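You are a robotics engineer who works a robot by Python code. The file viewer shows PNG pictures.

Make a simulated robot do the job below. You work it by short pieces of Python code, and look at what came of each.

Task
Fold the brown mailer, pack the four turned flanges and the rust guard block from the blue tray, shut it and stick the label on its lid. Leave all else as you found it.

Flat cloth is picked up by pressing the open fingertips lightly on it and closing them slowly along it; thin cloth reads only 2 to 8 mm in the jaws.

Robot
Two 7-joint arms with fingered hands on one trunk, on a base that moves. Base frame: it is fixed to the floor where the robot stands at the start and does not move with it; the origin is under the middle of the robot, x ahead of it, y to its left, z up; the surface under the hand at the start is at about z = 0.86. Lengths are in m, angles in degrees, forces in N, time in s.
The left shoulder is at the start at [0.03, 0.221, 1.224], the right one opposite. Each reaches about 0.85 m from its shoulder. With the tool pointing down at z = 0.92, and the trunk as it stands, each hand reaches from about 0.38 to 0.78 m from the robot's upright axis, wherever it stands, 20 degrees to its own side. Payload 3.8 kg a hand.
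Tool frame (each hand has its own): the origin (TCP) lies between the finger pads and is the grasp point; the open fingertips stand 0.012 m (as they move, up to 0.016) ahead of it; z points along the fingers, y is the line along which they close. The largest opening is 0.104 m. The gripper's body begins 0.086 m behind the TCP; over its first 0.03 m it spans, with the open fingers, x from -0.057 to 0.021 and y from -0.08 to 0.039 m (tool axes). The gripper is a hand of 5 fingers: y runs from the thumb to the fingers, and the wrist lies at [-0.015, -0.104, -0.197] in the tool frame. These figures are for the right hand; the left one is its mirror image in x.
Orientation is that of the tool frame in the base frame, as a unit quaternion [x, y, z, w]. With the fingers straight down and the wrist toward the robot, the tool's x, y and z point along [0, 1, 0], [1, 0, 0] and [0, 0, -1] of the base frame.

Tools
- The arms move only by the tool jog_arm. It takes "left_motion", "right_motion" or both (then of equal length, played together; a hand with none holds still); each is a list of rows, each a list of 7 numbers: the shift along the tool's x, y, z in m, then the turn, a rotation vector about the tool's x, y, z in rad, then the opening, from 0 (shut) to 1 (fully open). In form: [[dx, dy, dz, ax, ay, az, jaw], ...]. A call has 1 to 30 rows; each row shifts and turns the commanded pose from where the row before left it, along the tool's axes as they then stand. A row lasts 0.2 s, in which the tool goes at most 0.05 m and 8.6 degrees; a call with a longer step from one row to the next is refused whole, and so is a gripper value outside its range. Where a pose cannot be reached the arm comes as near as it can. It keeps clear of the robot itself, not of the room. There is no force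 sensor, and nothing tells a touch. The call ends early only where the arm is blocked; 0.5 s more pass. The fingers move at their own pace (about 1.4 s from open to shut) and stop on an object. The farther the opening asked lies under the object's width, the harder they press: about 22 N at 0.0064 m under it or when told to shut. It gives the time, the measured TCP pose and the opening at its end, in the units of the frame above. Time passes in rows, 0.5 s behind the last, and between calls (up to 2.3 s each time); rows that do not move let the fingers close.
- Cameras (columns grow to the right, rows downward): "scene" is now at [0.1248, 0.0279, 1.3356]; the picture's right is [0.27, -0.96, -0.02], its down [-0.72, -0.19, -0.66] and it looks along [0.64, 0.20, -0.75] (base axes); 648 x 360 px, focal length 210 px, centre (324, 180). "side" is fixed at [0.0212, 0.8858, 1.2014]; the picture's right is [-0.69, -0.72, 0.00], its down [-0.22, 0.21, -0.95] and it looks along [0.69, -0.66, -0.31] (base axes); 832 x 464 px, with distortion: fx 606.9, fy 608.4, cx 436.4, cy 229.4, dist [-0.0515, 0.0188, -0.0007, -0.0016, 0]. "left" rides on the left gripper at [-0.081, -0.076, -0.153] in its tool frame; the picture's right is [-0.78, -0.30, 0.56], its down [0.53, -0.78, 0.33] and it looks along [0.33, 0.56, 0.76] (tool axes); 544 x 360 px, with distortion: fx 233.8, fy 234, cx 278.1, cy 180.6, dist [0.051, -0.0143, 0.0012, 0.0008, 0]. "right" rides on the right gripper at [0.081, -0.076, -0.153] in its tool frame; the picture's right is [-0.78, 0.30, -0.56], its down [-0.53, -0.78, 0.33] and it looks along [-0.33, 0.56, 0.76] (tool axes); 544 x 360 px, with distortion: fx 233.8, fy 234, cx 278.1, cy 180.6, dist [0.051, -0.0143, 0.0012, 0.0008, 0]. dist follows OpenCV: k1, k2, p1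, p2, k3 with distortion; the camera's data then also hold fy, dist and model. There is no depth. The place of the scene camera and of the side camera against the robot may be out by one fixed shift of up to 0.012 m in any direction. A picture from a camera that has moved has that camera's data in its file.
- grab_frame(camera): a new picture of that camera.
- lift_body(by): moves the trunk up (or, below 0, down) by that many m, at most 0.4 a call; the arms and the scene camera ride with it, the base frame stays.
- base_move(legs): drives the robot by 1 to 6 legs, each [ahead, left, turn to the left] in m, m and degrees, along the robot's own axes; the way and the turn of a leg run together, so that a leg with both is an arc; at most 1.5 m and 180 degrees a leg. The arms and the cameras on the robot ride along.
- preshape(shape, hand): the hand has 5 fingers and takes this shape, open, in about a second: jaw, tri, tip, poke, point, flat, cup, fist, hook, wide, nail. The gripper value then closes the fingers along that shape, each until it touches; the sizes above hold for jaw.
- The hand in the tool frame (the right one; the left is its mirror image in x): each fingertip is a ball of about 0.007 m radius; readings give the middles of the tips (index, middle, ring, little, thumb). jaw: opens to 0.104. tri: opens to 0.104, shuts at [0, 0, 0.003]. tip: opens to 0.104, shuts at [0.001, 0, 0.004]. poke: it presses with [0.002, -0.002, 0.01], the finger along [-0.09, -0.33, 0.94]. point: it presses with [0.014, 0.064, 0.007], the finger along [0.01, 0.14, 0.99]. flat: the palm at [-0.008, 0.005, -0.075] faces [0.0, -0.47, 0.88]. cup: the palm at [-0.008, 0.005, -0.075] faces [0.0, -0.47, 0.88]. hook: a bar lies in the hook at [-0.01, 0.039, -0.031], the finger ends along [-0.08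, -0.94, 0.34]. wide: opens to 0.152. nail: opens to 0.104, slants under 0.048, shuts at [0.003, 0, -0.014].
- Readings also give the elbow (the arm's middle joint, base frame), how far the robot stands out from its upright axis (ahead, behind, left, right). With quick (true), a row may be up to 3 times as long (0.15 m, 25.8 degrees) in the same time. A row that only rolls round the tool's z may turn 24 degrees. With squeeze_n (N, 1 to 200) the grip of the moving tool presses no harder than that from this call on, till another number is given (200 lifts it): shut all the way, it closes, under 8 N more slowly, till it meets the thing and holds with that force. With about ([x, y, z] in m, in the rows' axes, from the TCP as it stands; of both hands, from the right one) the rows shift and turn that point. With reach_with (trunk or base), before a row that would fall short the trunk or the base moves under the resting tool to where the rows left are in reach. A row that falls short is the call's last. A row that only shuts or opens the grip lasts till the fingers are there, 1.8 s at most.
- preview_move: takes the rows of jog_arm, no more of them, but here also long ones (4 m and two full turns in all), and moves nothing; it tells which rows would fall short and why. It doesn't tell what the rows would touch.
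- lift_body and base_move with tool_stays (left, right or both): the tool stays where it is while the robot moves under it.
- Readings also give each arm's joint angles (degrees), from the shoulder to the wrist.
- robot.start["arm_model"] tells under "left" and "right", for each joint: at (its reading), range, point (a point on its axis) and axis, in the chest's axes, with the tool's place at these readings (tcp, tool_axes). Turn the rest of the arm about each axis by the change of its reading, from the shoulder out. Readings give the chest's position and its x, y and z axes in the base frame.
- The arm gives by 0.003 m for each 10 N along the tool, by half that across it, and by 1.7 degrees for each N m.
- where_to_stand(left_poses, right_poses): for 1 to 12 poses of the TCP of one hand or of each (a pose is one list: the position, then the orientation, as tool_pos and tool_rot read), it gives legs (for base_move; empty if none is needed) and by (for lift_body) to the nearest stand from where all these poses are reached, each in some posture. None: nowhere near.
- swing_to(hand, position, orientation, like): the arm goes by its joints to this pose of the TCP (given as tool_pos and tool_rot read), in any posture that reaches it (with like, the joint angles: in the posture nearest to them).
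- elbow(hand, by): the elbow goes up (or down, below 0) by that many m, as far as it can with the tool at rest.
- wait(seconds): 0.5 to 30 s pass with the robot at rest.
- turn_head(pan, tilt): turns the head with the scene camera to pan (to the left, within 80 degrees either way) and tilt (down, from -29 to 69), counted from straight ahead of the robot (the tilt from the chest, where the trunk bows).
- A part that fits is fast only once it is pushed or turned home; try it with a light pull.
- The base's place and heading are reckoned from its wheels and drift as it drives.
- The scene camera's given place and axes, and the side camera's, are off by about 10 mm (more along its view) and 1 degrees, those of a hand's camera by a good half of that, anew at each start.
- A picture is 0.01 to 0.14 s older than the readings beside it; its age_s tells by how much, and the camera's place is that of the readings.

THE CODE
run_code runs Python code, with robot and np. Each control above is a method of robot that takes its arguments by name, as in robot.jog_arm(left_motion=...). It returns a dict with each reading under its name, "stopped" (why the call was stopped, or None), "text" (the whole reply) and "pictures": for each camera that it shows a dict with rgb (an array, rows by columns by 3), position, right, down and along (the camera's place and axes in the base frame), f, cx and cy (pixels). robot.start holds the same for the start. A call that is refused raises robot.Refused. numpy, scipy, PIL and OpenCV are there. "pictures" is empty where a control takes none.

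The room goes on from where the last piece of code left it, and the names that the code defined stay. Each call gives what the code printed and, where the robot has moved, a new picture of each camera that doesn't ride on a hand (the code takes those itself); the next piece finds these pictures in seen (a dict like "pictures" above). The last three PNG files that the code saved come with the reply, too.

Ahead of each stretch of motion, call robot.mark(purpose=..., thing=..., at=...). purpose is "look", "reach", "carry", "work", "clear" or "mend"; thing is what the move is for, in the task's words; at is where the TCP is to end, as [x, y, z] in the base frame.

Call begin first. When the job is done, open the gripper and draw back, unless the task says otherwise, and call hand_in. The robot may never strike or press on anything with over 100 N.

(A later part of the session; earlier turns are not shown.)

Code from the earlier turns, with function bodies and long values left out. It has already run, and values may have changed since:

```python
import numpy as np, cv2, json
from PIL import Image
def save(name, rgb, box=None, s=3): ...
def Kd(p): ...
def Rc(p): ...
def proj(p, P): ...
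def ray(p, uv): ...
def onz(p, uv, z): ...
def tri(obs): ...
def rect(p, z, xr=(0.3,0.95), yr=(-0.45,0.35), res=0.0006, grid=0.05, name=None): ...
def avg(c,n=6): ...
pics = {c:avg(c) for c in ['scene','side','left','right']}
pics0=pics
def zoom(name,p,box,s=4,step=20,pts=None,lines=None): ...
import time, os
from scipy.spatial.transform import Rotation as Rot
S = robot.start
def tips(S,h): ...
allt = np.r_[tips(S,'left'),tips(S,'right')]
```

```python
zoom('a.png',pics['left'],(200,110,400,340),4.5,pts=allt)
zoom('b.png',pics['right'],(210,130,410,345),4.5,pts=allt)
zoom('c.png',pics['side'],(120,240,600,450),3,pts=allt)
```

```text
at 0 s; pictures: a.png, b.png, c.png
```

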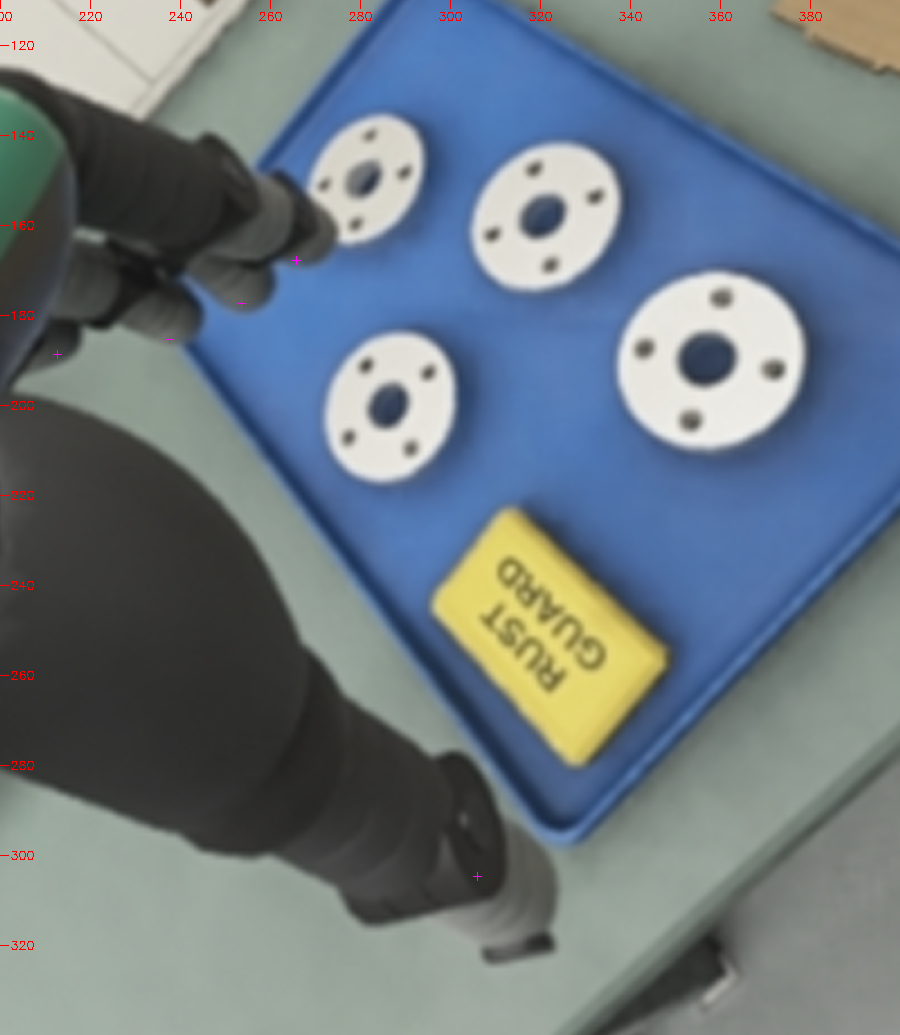

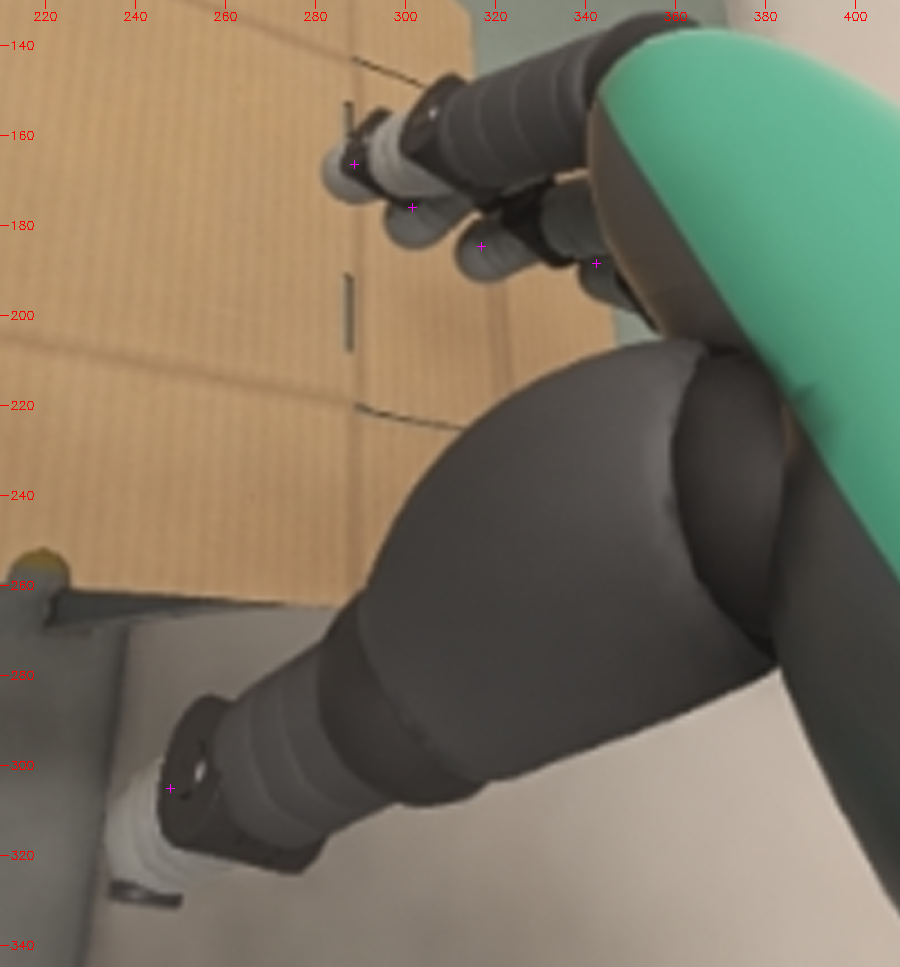

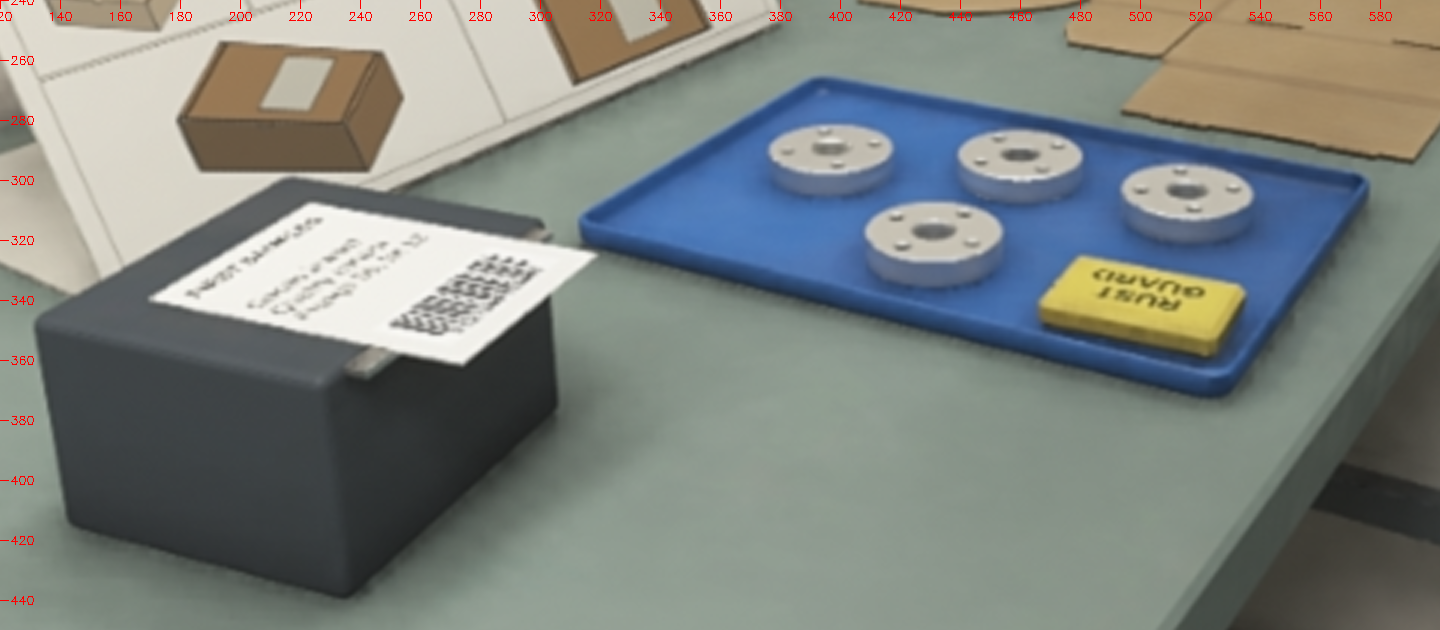

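```python
from scipy.optimize import least_squares
obs = {
'BL':dict(side=(521.6,246.2),left=(441.7,22.2),right=(160,91.8),scene=(350.9,160)),
'FL':dict(side=(617.1,260),right=(131,191.5),scene=(359.1,198)),
'BR':dict(side=(559.3,212.4),right=(288.3,142.8)),
'FR':dict(side=(639.8,221.8),right=(289,220.5),scene=(440.7,192.9)),
'ILfar':dict(side=(493.8,276.7),left=(371.2,112.8),right=(5.5,36),scene=(304.4,164.2)),
'ILnear':dict(side=(591.1,293),left=(474,159.3),scene=(304.4,198.7)),
'notch':dict(side=(666.2,243.6),right=(219.5,252),scene=(407.6,214.2)),
'wingL':dict(side=(405.6,239.6),left=(324.7,34.7),scene=(329.6,127.3)),
'lidL':dict(side=(483.8,238.9),left=(400.5,12.2),right=(174.5,59.5),scene=(349.1,145.6)),
'lidR':dict(side=(524,208.4),right=(285.3,112.8),scene=(411.5,142.2)),
'earBL':dict(side=(475.8,254),left=(375.7,57.7),right=(110.8,39.3),scene=(328.2,150.2)),
'sLB':dict(side=(545,248),left=(473.7,22.5),right=(157.3,113.8),scene=(354,167.8)),
'sLF':dict(side=(593.9,255.1),right=(143,164.8),scene=(358.2,187.5)),
'sRF':dict(side=(619.7,219.9),right=(287.5,199.3),scene=(434.5,182.9)),
'F1':dict(side=(396.7,289.3),left=(280.9,149.6),scene=(266.8,145.8)),
'F2':dict(side=(460,291.6),left=(320.7,157.8),scene=(273.5,160.8)),
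'F3':dict(side=(515.6,303.6),left=(357.1,189.7),scene=(269,179)),
'F4':dict(side=(431.2,317),left=(286.4,199.9),scene=(246.3,162.5)),
'cTL':dict(side=(55.4,109.9),left=(48.3,105.3),scene=(202.5,38.7)),
'cTR':dict(side=(308.9,87.6),scene=(314.7,38.7)),
'cBR':dict(side=(381.1,246.6),left=(301.8,56.8),scene=(315.3,125.3)),
'labNL':dict(side=(275.3,361),scene=(161.2,147.5)),
'labFL':dict(side=(169.7,339.3),scene=(172,126.3)),
'labFR':dict(side=(223.7,307.3),scene=(195,124.5)),
}
flat = ['BL','FL','BR','FR','ILfar','ILnear','notch','wingL','lidL','lidR','earBL','sLB','sLF','sRF']
TL,TR = tips(S,'left'),tips(S,'right')
known = [('scene',TR[4],(420.9,191.1),1.5),('scene',TR[0],(417.1,150.5),1),('scene',TL[4],(208.2,163.8),1.5),('scene',TL[0],(240.8,133),1),('scene',TL[1],(235.3,132),1),('scene',TL[2],(229.2,129.5),1),
('side',TL[4],(587.4,201.3),2),('side',TL[0],(504.5,183.7),1.5),('side',TL[1],(493.7,186.6),1.5),('side',TL[2],(482.1,185),1.5),('side',TL[3],(476,169.7),1.5),('side',TR[0],(642.6,140.3),1.5),
('left',TL[0],(268.2,162),1.5),('left',TL[1],(254,172.7),1.5),('left',TL[2],(237.8,179.3),1.5),('left',TL[3],(211,185),2),('left',TL[4],(312.2,308.9),5),
('right',TR[0],(288.2,168.2),1.5),('right',TR[1],(302.2,178.2),1.5),('right',TR[2],(318.2,185.6),1.5),('right',TR[3],(345,190.4),2),('right',TR[4],(244.4,315.6),5)]
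cams=['scene','side','left','right']
def corr(p,d):
    # d: shift (3) and rotation (3) in the camera's own axes
    R = Rc(p); u,_,vt=np.linalg.svd(R); R=u@vt
    q = dict(p); q['position']=np.array(p['position'])+d[:3]@R
    R2 = Rot.from_rotvec(d[3:6]).as_matrix().T@R
    q['right'],q['down'],q['along']=R2
    return q
names=list(obs)
X0=np.array([tri([(pics0[c],uv) for c,uv in obs[n].items()])[0] for n in names])
def res(x):
    D=x[:24].reshape(4,6); z=x[24]; X=x[25:].reshape(-1,3)
    P={c:corr(pics0[c],D[i]) for i,c in enumerate(cams)}
    r=[]
    for n,Xi in zip(names,X):
        for c,uv in obs[n].items(): r+=list((proj(P[c],Xi)[0]-uv)/0.5)
        if n in flat: r.append((Xi[2]-z)/0.0005)
    for c,Xk,uv,s in known: r+=list((proj(P[c],Xk)[0]-uv)/s)
    for i,c in enumerate(cams):
        k=1 if i<2 else 0.55
        r+=list(D[i,:3]/(k*np.array([0.006,0.006,0.012]))); r+=list(D[i,3:]/(k*0.012))
    return np.array(r)
sol=least_squares(res,np.r_[np.zeros(24),0.862,X0.ravel()],loss='soft_l1',x_scale=0.01)
CD={c:sol.x[:24].reshape(4,6)[i] for i,c in enumerate(cams)}
np.set_printoptions(precision=4,suppress=True,linewidth=160)
print(CD, sol.x[24], np.sqrt(np.mean(sol.fun**2)))
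J=sol.jac; cov=np.linalg.inv(J.T@J); print('sd z',np.sqrt(cov[24,24]))
PT=dict(zip(names,sol.x[25:].reshape(-1,3)))
for n in names: print(n,PT[n])
P0={c:corr(pics0[c],CD[c]) for c in cams}
for c,Xk,uv,s in known: print(c,(proj(P0[c],Xk)[0]-uv).round(1),end='; ')
```

```text
{'scene': array([-0.0006,  0.0016, -0.02  ,  0.0007, -0.0037, -0.0097]), 'side': array([-0.0001,  0.0049,  0.0013,  0.0167,  0.0001,  0.0037]), 'left': array([-0.0018,  0.0018,  0.01  , -0.0137,  0.0001,  0.0045]), 'right': array([-0.    , -0.001 ,  0.0069,  0.0029,  0.0008, -0.0005])} 0.8612825671907797 0.40095423599753105
sd z 0.0013729631348211736
BL [0.6401 0.0932 0.861 ]
FL [0.487  0.0378 0.8611]
BR [ 0.7229 -0.1336  0.8612]
FR [ 0.5701 -0.1894  0.8613]
ILfar [0.5777 0.2384 0.8614]
ILnear [0.4401 0.1885 0.8615]
notch [ 0.4694 -0.0978  0.8612]
wingL [0.8069 0.2146 0.8612]
lidL [0.7127 0.1114 0.8613]
lidR [ 0.7906 -0.1019  0.8614]
earBL [0.6664 0.1816 0.8612]
sLB [0.6039 0.0753 0.8614]
sLF [0.5249 0.0468 0.8614]
sRF [ 0.6057 -0.1734  0.8613]
F1 [0.617  0.3946 0.8747]
F2 [0.5518 0.3375 0.8744]
F3 [0.4732 0.3149 0.8746]
F4 [0.5203 0.4207 0.8746]
cTL [0.8525 0.7176 1.1255]
cTR [0.9446 0.3093 1.1251]
cBR [0.8025 0.2737 0.8625]
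labNL [0.4562 0.6655 0.9345]
labFL [0.5593 0.7176 0.9352]
labFR [0.5927 0.6486 0.9352]
scene [-0.  -0.9]; scene [0.4 0.1]; scene [ 0.5 -0.1]; scene [-0.3 -0. ]; scene [-0.2  0.3]; scene [-0.7  0.3]; side [ 0.1 -0.3]; side [-0.7 -0.8]; side [ 0.2 -0.2]; side [0.6 0.9]; side [0.1 1. ]; side [0.6 0.8]; left [-1.1 -0. ]; left [ 0.3 -0.5]; left [-0.3  1.3]; left [ 0.5 -0.9]; left [-1.2 -2.9]; right [ 0.7 -0.5]; right [-0.1 -0.5]; right [-0.4  0.9]; right [-0.6  0.2]; right [ 1.6 -2. ];
at 0 s; pictures: none, as the robot has not moved
```

```python
def cam(c,n=3):
    return corr(avg(c,n),CD[c])
def Rz(a): return Rot.from_euler('z',a,degrees=True).as_matrix()
BOX=dict(o=np.array([0.605,-0.048,0.8613]),a=20.0)
def b2w(P,B=None):
    B=B or BOX; return np.array(P,float)@Rz(B['a']).T+B['o']
def w2b(P,B=None):
    B=B or BOX; return (np.array(P,float)-B['o'])@Rz(B['a'])
def rectb(p,z=0,xr=(-0.2,0.42),yr=(-0.38,0.32),res=0.0005,grid=0.02,name=None):
    xs=np.arange(xr[1],xr[0],-res); ys=np.arange(yr[1],yr[0],-res); Y,X=np.meshgrid(ys,xs)
    uv=proj(p,b2w(np.c_[X.ravel(),Y.ravel(),np.full(X.size,z)])).astype(np.float32)
    im=np.ascontiguousarray(cv2.remap(p['rgb'],uv[:,0].reshape(X.shape),uv[:,1].reshape(X.shape),cv2.INTER_CUBIC))
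    for x in np.arange(np.ceil(xr[0]/grid)*grid,xr[1],grid):
        r=int(round((xr[1]-x)/res)); cv2.putText(im,'%d'%round(x*1000),(2,r+4),0,0.4,(255,0,0),1)
        for y in np.arange(np.ceil(yr[0]/grid)*grid,yr[1],grid):
            c=int(round((yr[1]-y)/res)); cv2.drawMarker(im,(c,r),(255,0,0),cv2.MARKER_CROSS,4,1)
    for y in np.arange(np.ceil(yr[0]/grid)*grid,yr[1],grid):
        c=int(round((yr[1]-y)/res)); cv2.putText(im,'%d'%round(y*1000),(c-14,12),0,0.36,(255,0,0),1)
    if name: Image.fromarray(im).save(name)
    return im
rectb(P0['right'],name='a.png'); rectb(P0['scene'],name='b.png'); rectb(P0['left'],xr=(-0.2,0.3),yr=(0.05,0.6),name='c.png')
for n in names: print(n,(w2b(PT[n])*1000).round(1))
```

```text
BL [ 81.3 120.6  -0.3]
FL [-81.5 120.9  -0.2]
BR [  81.5 -120.8   -0.1]
FR [ -81.1 -120.9   -0. ]
ILfar [ 72.3 278.5   0.1]
ILnear [-74.1 278.6   0.2]
notch [-144.5   -0.4   -0.1]
wingL [279.5 177.7  -0.1]
lidL [155.7 113.   -0. ]
lidR [ 156.  -114.1    0.1]
earBL [136.3 194.8  -0.1]
sLB [ 41.2 116.2   0.1]
sLF [-42.8 116.5   0.1]
sRF [ -42.3 -118.1   -0. ]
F1 [162.6 411.8  13.4]
F2 [ 81.9 380.5  13.1]
F3 [  0.3 386.1  13.3]
F4 [ 80.7 469.4  13.3]
cTL [494.4 634.8 264.2]
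cTR [441.3 219.6 263.8]
cBR [295.6 234.8   1.2]
labNL [104.2 721.4  73.2]
labFL [218.9 735.1  73.9]
labFR [226.7 658.8  73.9]
at 0 s; pictures: a.png, b.png, c.png
```

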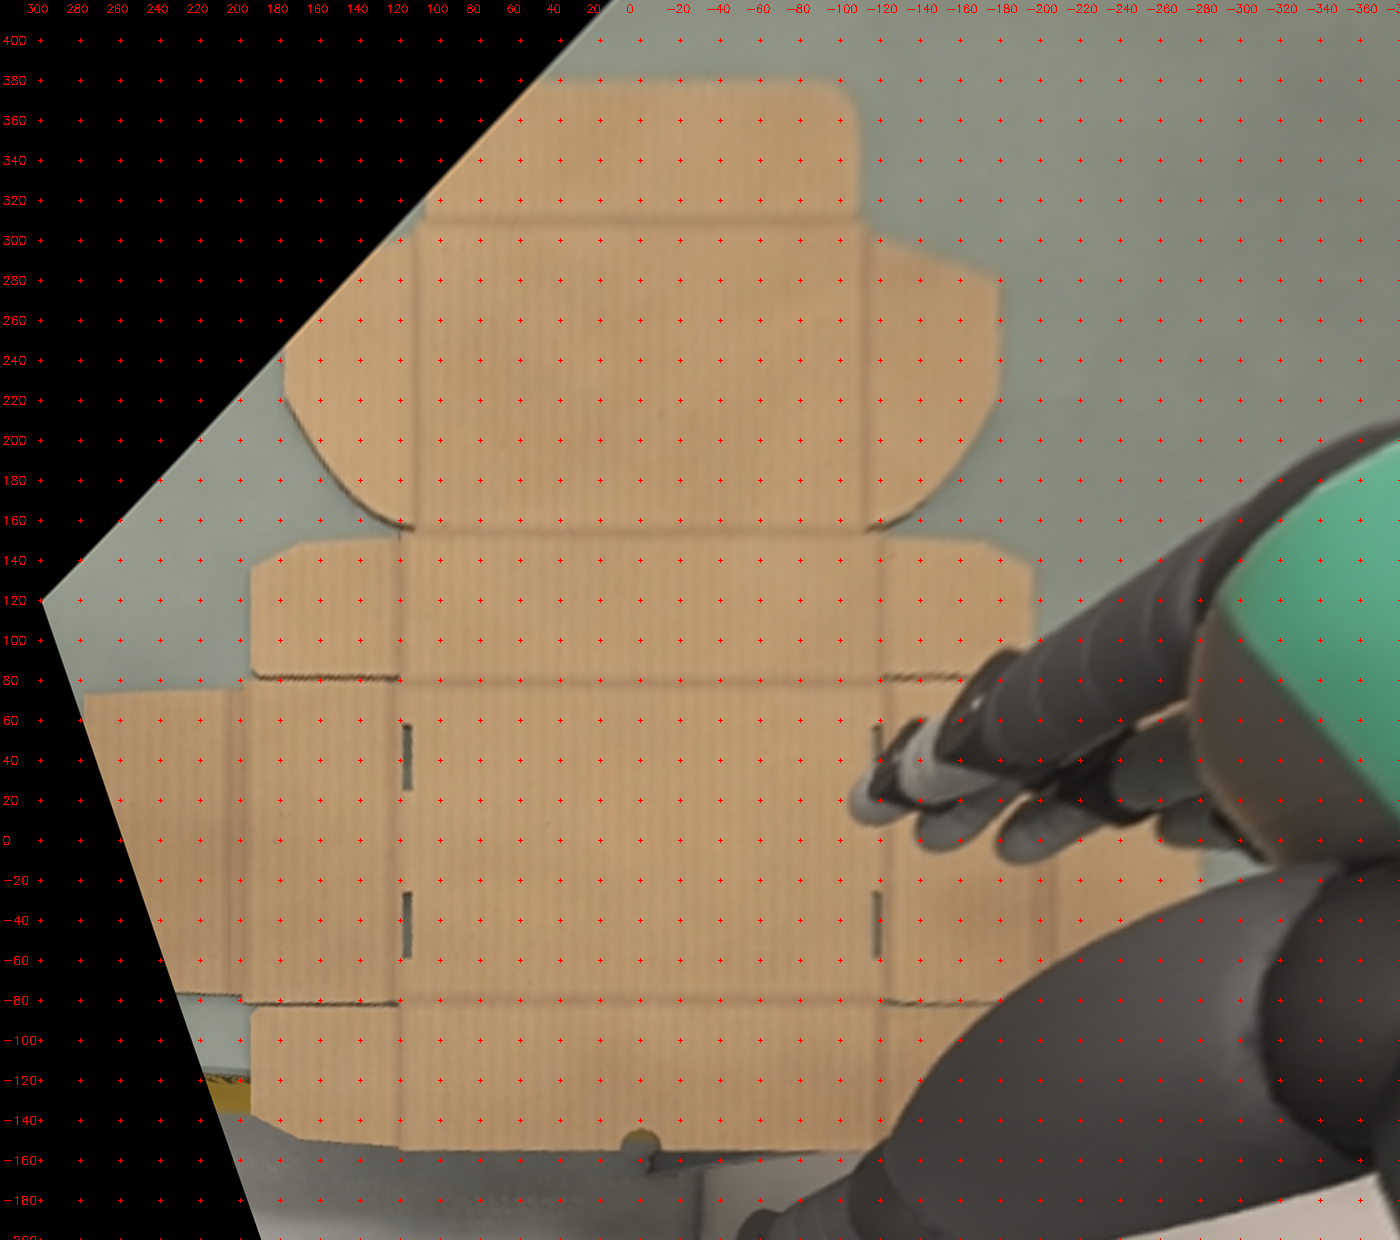

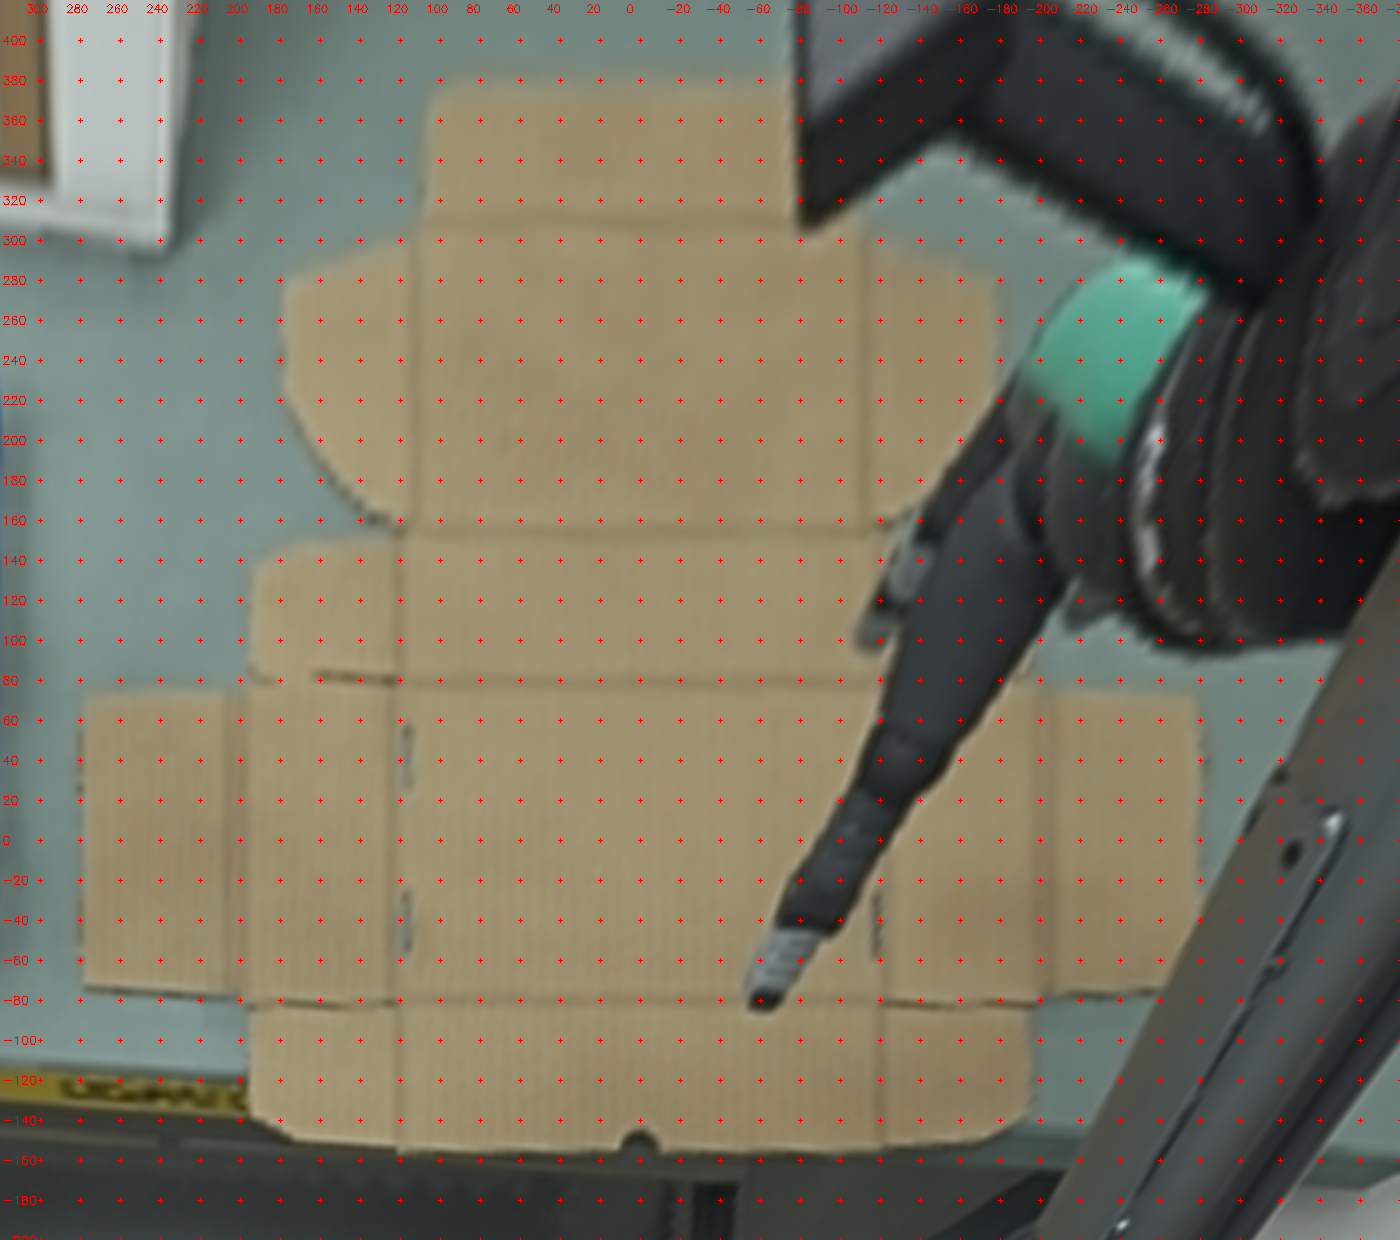

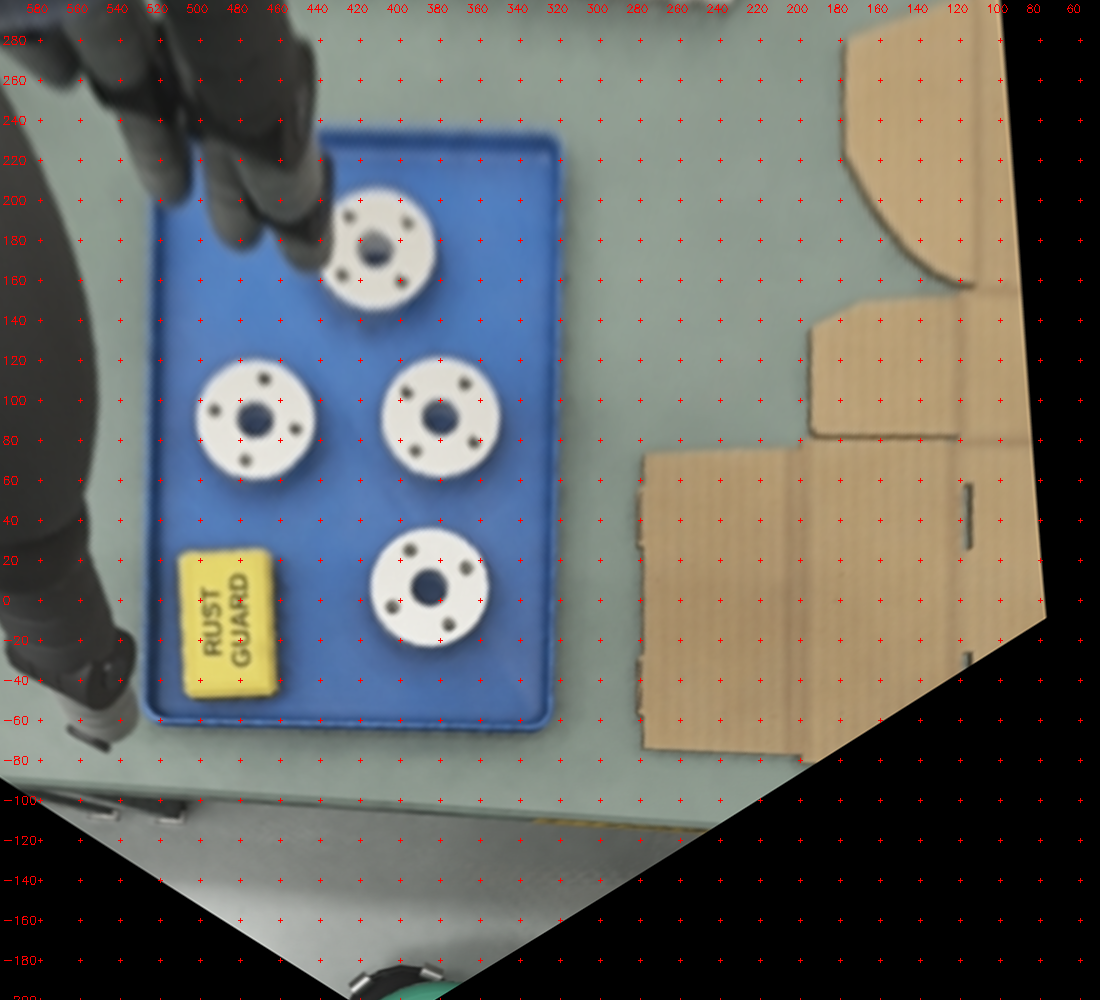

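```python
def Tm(S,h):
    return Rot.from_quat(S[h+'_tool_rot']).as_matrix(), np.array(S[h+'_tool_pos'])
def on_tool_x(p,uv,S,h,x):
    R,t=Tm(S,h); o=(np.array(p['position'])-t)@R; v=ray(p,uv)[0]@R
    return o+v*(x-o[0])/v[0]
for n,uv,x in [('thIP',(584.2,180.3),0),('thMCP',(578.2,145.5),-0.002),('thbase',(571.6,105.3),-0.004),('litMCP',(500.5,117.9),0.042),('litPIP',(484.7,146),0.043),('litDIP',(479.5,161),0.043),('idxPIP',(515.5,150.5),-0.006),('idxDIP',(508.4,171.6),-0.006),('idx prox',(526,123),-0.006),('flange',(578,77),0.015),('palmlow',(540,119),0.0),('back',(530,83),0.03)]:
    print(n,on_tool_x(P0['side'],uv,S,'left',x))
print('table corner',w2b(onz(P0['scene'],(552.7,209),0.8595)), w2b(onz(P0['side'],(690,196),0.8595)), 'far corner', w2b(onz(P0['side'],(443,169),0.8595)), w2b(onz(P0['right'],(366,73),0.8595)))
# wall/floor line in the scene picture
for uv in [(449,290),(456,320),(464,350),(440,280),(330,283),(200,283)]:
    print(uv,w2b(onz(P0['scene'],uv,0.0)))
zoom('a.png',pics['scene'],(0,180,648,360),2.4,step=40)
```

```text
thIP [ 0.     -0.0535 -0.0194]
thMCP [-0.002  -0.0424 -0.0537]
thbase [-0.004  -0.0303 -0.0932]
litMCP [ 0.042   0.0252 -0.0795]
litPIP [ 0.043   0.0455 -0.0479]
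litDIP [ 0.043   0.0527 -0.0307]
idxPIP [-0.006   0.0426 -0.0376]
idxDIP [-0.006   0.0521 -0.012 ]
idx prox [-0.006   0.0291 -0.0697]
flange [ 0.015  -0.0486 -0.1227]
palmlow [ 0.      0.0059 -0.0765]
back [ 0.03   -0.0023 -0.1155]
table corner [[-0.1559 -0.4002 -0.0018]] [[-0.1537 -0.3979 -0.0018]] far corner [[ 0.4991 -0.4306 -0.0018]] [[ 0.495  -0.4583 -0.0018]]
(449, 290) [[-0.1494 -0.491  -0.8613]]
(456, 320) [[-0.2947 -0.4614 -0.8613]]
(464, 350) [[-0.4188 -0.4412 -0.8613]]
(440, 280) [[-0.0926 -0.4624 -0.8613]]
(330, 283) [[-0.0661  0.1982 -0.8613]]
(200, 283) [[-0.0146  0.9829 -0.8613]]
at 0 s; pictures: a.png
```

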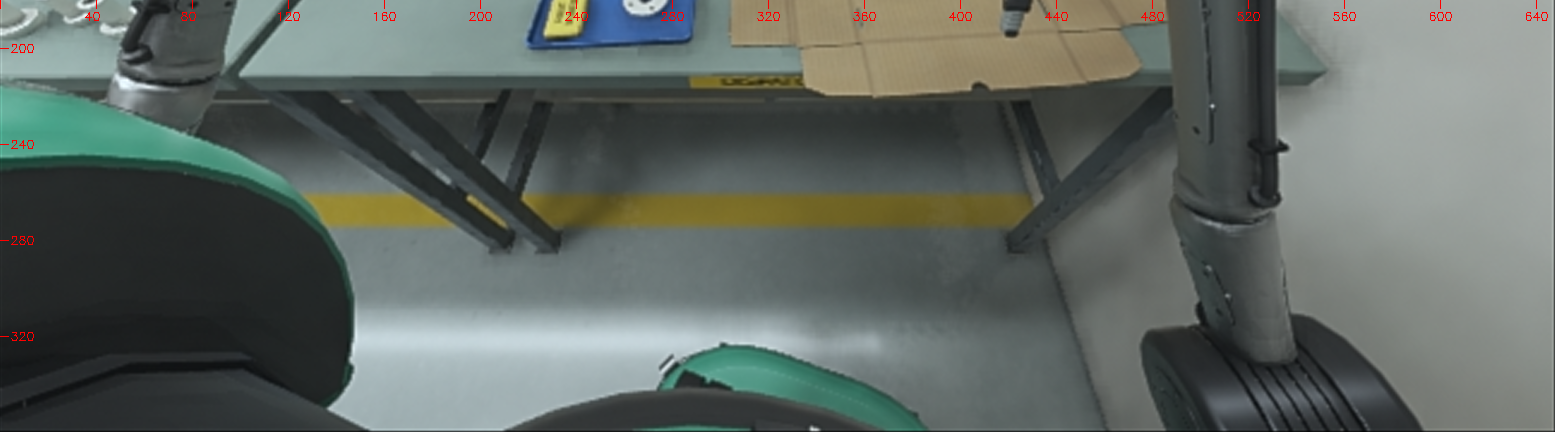

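```python
lib = r'''
import numpy as np, cv2
from scipy.spatial.transform import Rotation as Rot, Slerp
from scipy.optimize import least_squares
def Rx(a): return Rot.from_euler('x',a,degrees=True).as_matrix()
def Ry(a): return Rot.from_euler('y',a,degrees=True).as_matrix()
RD=np.array([[0,1,0],[1,0,0],[0,0,-1.]]).T
def ori(yaw=0,pitch=0,roll=0,B=None):
    # yaw about the vertical from the box's X; pitch: fingers swing ahead; roll: fingertips swing to the left
    B=B or BOX
    return Rz(B['a']+yaw)@Rx(roll)@Ry(-pitch)@RD
AM=robot.start['arm_model']
def rod(a,t):
    K=np.array([[0,-a[2],a[1]],[a[2],0,-a[0]],[-a[1],a[0],0]]); return np.eye(3)+np.sin(t)*K+(1-np.cos(t))*K@K
for h in ['left','right']:
    m=AM[h]; m['A']=np.array(m['axis']); m['A']/=np.linalg.norm(m['A'],axis=1,keepdims=True); m['P']=np.array(m['point']); m['q0']=np.array(m['at']); m['lim']=np.array(m['range'])
    u,_,vt=np.linalg.svd(np.array(m['tool_axes']).T); m['R0']=u@vt
def chest(S): 
    return np.array(S['chest axes']).T, np.array(S['chest position'])
def fk(h,q,C):
    m=AM[h]; R=C[0].copy(); t=C[1].copy(); pts=[]; ax=[]
    for i in range(7):
        pts.append(R@m['P'][i]+t); ax.append(R@m['A'][i])
        Ri=rod(m['A'][i],np.radians(q[i]-m['q0'][i])); t=t+R@(m['P'][i]-Ri@m['P'][i]); R=R@Ri
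    return R@m['R0'],R@np.array(m['tcp'])+t,np.array(pts),np.array(ax)
def ik(h,R,p,q,C,it=60):
    m=AM[h]; q=np.array(q,float); lo,hi=m['lim'].T; mid=(lo+hi)/2; half=(hi-lo)/2
    for k in range(it):
        Rq,pq,pts,ax=fk(h,q,C)
        e=np.r_[p-pq,0.25*Rot.from_matrix(R@Rq.T).as_rotvec()]
        J=np.r_[np.cross(ax,pq-pts).T,0.25*ax.T]
        s=(q-mid)/half; g=-0.15*s**7
        w=np.ones(7)
        for rep in range(3):
            Jw=J*w; Ji=w[:,None]*Jw.T@np.linalg.inv(Jw@Jw.T+1e-4*np.eye(6))
            dq=Ji@e+(np.eye(7)-Ji@J)@(g*w)*(k<it-8)*0.3
            bad=((q<=lo+0.01)&(dq<0))|((q>=hi-0.01)&(dq>0))
            if not (bad&(w>0)).any(): break
            w[bad]=0
        dq*=min(1,0.25/max(np.abs(dq).max(),1e-9))
        q=np.clip(q+np.degrees(dq),lo,hi)
        if np.abs(dq).max()<2e-4: break
    Rq,pq,pts,ax=fk(h,q,C)
    return q,np.linalg.norm(p-pq),np.degrees(Rot.from_matrix(R@Rq.T).magnitude()),pts
# ---- box model: name: (parent, hinge point, hinge axis (positive folds up), outline) in flat blank mm
def mir(P): return [(x,-y) for x,y in P]
ear=lambda s:[(s*82.5,120.5),(s*82.5,192),(s*85.5,195.5),(s*137,195.5),(s*149,171),(s*152.5,120.5)]
wing=[(156.5,111.5),(159,123),(167,138),(181,153),(200,167),(222,178.5),(280,178.5),(303,111.5)]
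outer=[(-80.5,123),(-80.5,199),(80.5,199),(80.5,123)]; spine=[(-77,199),(-77,206),(77,206),(77,199)]
inner=[(-77,206),(-73.5,278.5),(-57,278.5),(-56,281),(-28,281),(-27,278.5),(27,278.5),(28,281),(56,281),(57,278.5),(73.5,278.5),(77,206)]
PAN={'base':(None,None,None,[(-79.5,-123),(-79.5,123),(79.5,123),(79.5,-123)]),
'F':('base',(-79.5,0),(0,1),[(-79.5,-120.5),(-155,-120.5),(-155,120.5),(-79.5,120.5)]),
'B':('base',(79.5,0),(0,-1),[(79.5,-120.5),(154.5,-120.5),(154.5,120.5),(79.5,120.5)]),
'FL':('F',(0,120.5),(1,0),ear(-1)),'FR':('F',(0,-120.5),(-1,0),mir(ear(-1))),
'BL':('B',(0,120.5),(1,0),ear(1)),'BR':('B',(0,-120.5),(-1,0),mir(ear(1))),
'lid':('B',(154.5,0),(0,-1),[(154.5,-111.5),(310,-111.5),(310,111.5),(154.5,111.5)]),
'T':('lid',(310,0),(0,-1),[(310,-108),(362,-108),(375,-103),(380,-90),(380,90),(375,103),(362,108),(310,108)]),
'WL':('lid',(0,111.5),(1,0),wing),'WR':('lid',(0,-111.5),(-1,0),mir(wing)),
'OL':('base',(0,123),(1,0),outer),'SL':('OL',(0,199),(1,0),spine),'IL':('SL',(0,206),(1,0),inner),
'OR':('base',(0,-123),(-1,0),mir(outer)),'SR':('OR',(0,-199),(-1,0),mir(spine)),'IR':('SR',(0,-206),(-1,0),mir(inner))}
TH=0.002
def panT(n,A):
    par,hp,ha,_=PAN[n]
    if par is None: return np.eye(3),np.zeros(3)
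    R,t=panT(par,A); c=np.array([hp[0]/1000,hp[1]/1000,-TH/2]); Ri=rod(np.array([ha[0],ha[1],0.]),np.radians(A.get(n,0)))
    return R@Ri,t+R@(c-Ri@c)
def panP(n,A,xy,off=0.0):
    # point of a panel (flat blank mm) in the box frame; off: m from the mid-plane toward the inside
    R,t=panT(n,A); xy=np.array(xy,float); P=np.concatenate([xy/1000,np.full(xy.shape[:-1]+(1,),-TH/2+off)],-1); return P@R.T+t
def outlines(A,B=None,which=None):
    return [b2w(panP(n,A,PAN[n][3]+PAN[n][3][:1]),B) for n in (which or PAN)]
def pan_dist(n,A,Pb):
    R,t=panT(n,A); L=(Pb-t)@R; poly=np.array(PAN[n][3],np.float32)
    d2=np.array([max(0,-cv2.pointPolygonTest(poly,(float(x*1000),float(y*1000)),True))/1000 for x,y,_ in L])
    return np.hypot(d2,L[:,2]+TH/2)-TH/2
# ---- hand model (right; the left mirrored in x) as balls
def seg(a,b,r0,r1=None,n=4):
    r1=r0 if r1 is None else r1
    return [np.r_[np.array(a)*(1-s)+np.array(b)*s,r0*(1-s)+r1*s] for s in np.linspace(0,1,n)]
def jaw_tips(j):
    o=np.array([[0.006,0.0585,0.0025],[-0.011,0.059,0.0037],[-0.028,0.06,0],[-0.043,0.057,-0.019],[0,-0.059,0.0017]])
    s=np.array([[0.006,0.007,0.004],[-0.011,0.007,0.004],[-0.027,0.008,0],[-0.042,0.01,-0.012],[0,-0.008,0.003]])
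    return s+(o-s)*j
def hand_balls(h,j):
    T=jaw_tips(j); out=[];lab=[]
    def add(L,n): out.extend(L); lab.extend([n]*len(L))
    for i,n in enumerate(['index','middle','ring','little']):
        mcp=np.array([T[i][0],0.026,-0.08]); pip=mcp+(T[i]-mcp)*0.53+np.array([0,0.014*(1-j),0.003*(1-j)])
        add([np.r_[T[i],0.007]],n+'_tip'); add(seg(T[i],pip,0.007,0.009)[1:],n); add(seg(pip,mcp,0.009,0.011)[1:],n)
    tb=np.array([0.004,-0.03,-0.093]); tm=tb+(T[4]-tb)*0.42+np.array([0,-0.01*(1-j),0])
    add([np.r_[T[4],0.008]],'thumb_tip'); add(seg(T[4],tm,0.008,0.011,5)[1:],'thumb'); add(seg(tm,tb,0.011,0.015)[1:],'thumb')
    for x in (0.003,-0.018,-0.04): add(seg((x,0.018,-0.09),(x*0.7-0.004,-0.035,-0.118),0.016,0.022),'palm')
    add(seg((-0.015,-0.055,-0.132),(-0.015,-0.104,-0.197),0.038,0.045),'wrist')
    add([np.r_[0.085,-0.082,-0.162,0.028]],'cam'); add(seg((0.07,-0.09,-0.17),(0.02,-0.1,-0.18),0.014,n=3),'cam')
    out=np.array(out)
    if h=='left': out[:,0]*=-1
    return out,lab
def tipoff(h,j,i):
    t=jaw_tips(j)[i].copy()
    if h=='left': t[0]*=-1
    return t
def body(h,R,p,j,pts=None):
    b,lab=hand_balls(h,j); W=b.copy(); W[:,:3]=b[:,:3]@R.T+p
    if pts is not None:
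        ex=np.array(seg(pts[5],pts[4],0.045,0.035,5)+seg(pts[4],pts[3],0.04,0.055,3)+seg(pts[3],pts[1],0.055,0.06,5)); W=np.r_[W,ex]; lab=lab+['forearm']*8+['upper']*5
    return W,lab
TZ=0.8595
_TE=np.array([0.605,-0.048,0])+Rz(20)@np.array([-0.134,0,0]); _TU=Rz(16)@np.array([1.,0,0]); _TV=Rz(16)@np.array([0,1.,0])
def w2t(P): 
    P=np.array(P,float)-_TE; return np.stack([P@_TU,P@_TV,P[...,2]-TZ],-1)
def t2w(P):
    P=np.array(P,float); return _TE+P[...,:1]*_TU+P[...,1:2]*_TV+np.array([0,0,1.])*(P[...,2:]+TZ)
def boxd(T,lo,hi):
    d=np.maximum(np.array(lo)-T,T-np.array(hi)); return np.linalg.norm(np.maximum(d,0),axis=1)+np.minimum(d.max(1),0)
def clear(h,R,p,j,A,pts=None,B=None,lim=0.012,other=None):
    W,lab=body(h,R,p,j,pts); T=w2t(W[:,:3]); D={}
    D['table']=boxd(T,(0,-0.4,-0.07),(0.66,2,0)); D['wall']=T[:,1]+0.415
    D['tray']=boxd(T,(0.03,0.32,0),(0.35,0.545,0.016))
    D['card']=np.hypot(np.maximum(0.26-T[:,1],0),np.maximum(np.maximum((0.405+T[:,2]*0.47-T[:,0])*0.9,0),T[:,2]-0.27))
    if A is not None:
        Pb=w2b(W[:,:3],B); near=np.linalg.norm(Pb,axis=1)<0.5
        for n in PAN:
            d=np.full(len(W),1.); d[near]=pan_dist(n,A,Pb[near]); D[n]=d
    if other is not None:
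        D['OTHER']=(np.linalg.norm(W[:,None,:3]-other[None,:,:3],axis=2)-other[None,:,3]).min(1)
    out=[]
    for n,d in D.items():
        d=d-W[:,3]; k=d.argmin()
        if d[k]<(0.04 if n in('OTHER','wall') else lim): out.append('%s/%s %.0f'%(n,lab[k],d[k]*1000))
    return ', '.join(out)
'''
open('lib1.py','w').write(lib); exec(lib)
C0=chest(S)
for h in ['left','right']:
    R,p,pts,_=fk(h,S[h+'_joint angles'],C0); print(p,S[h+'_tool_pos'],pts[3],S[h+'_elbow'],pts[5])
print(w2t(onz(P0['scene'],[(429.2,269.6),(461.7,359)],0)), w2t(PT['cBR']), w2t(PT['cTR']), w2t([0,0,0]), w2t(b2w([[0.23,0.32,0],[-0.06,0.525,0]])))
def drawballs(name,p,box,s,Ws,lines=None):
    zoom(name,p,box,s,lines=lines); im=np.array(Image.open(name))
    for W in Ws:
        for b in W:
            q=proj(p,b[:3])[0]; d=(b[:3]-p['position'])@p['along']
            if q[0]>-5000: cv2.circle(im,(int((q[0]-box[0])*s),int((q[1]-box[1])*s)),int(b[3]/d*p['f']*s),(255,200,0),1,cv2.LINE_AA)
    Image.fromarray(im).save(name)
Ws=[body(h,*Tm(S,h),1.0,fk(h,S[h+'_joint angles'],C0)[2])[0] for h in ['left','right']]
drawballs('a.png',P0['side'],(360,0,832,400),2.8,Ws,outlines({}))
drawballs('b.png',P0['scene'],(0,0,648,360),2.3,Ws,outlines({}))
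```

```text
[0.4094 0.3569 1.0444] [0.4097, 0.358, 1.0428] [0.0636 0.4362 1.0274] [0.0637, 0.4363, 1.028] [0.3052 0.3719 1.2418]
[ 0.4584 -0.0765  1.0437] [0.4586, -0.0756, 1.041] [ 0.1996 -0.23    0.9852] [0.2001, -0.23, 0.9831] [ 0.3541 -0.0916  1.2409]
[[ 0.134  -0.4136 -0.8595]
 [-0.2876 -0.4341 -0.8595]] [0.4122 0.2642 0.003 ] [0.5586 0.2592 0.2656] [-0.4347  0.2222 -0.8595] [[0.3408 0.3446 0.0018]
 [0.0372 0.5289 0.0018]]
at 0 s; pictures: a.png, b.png
```

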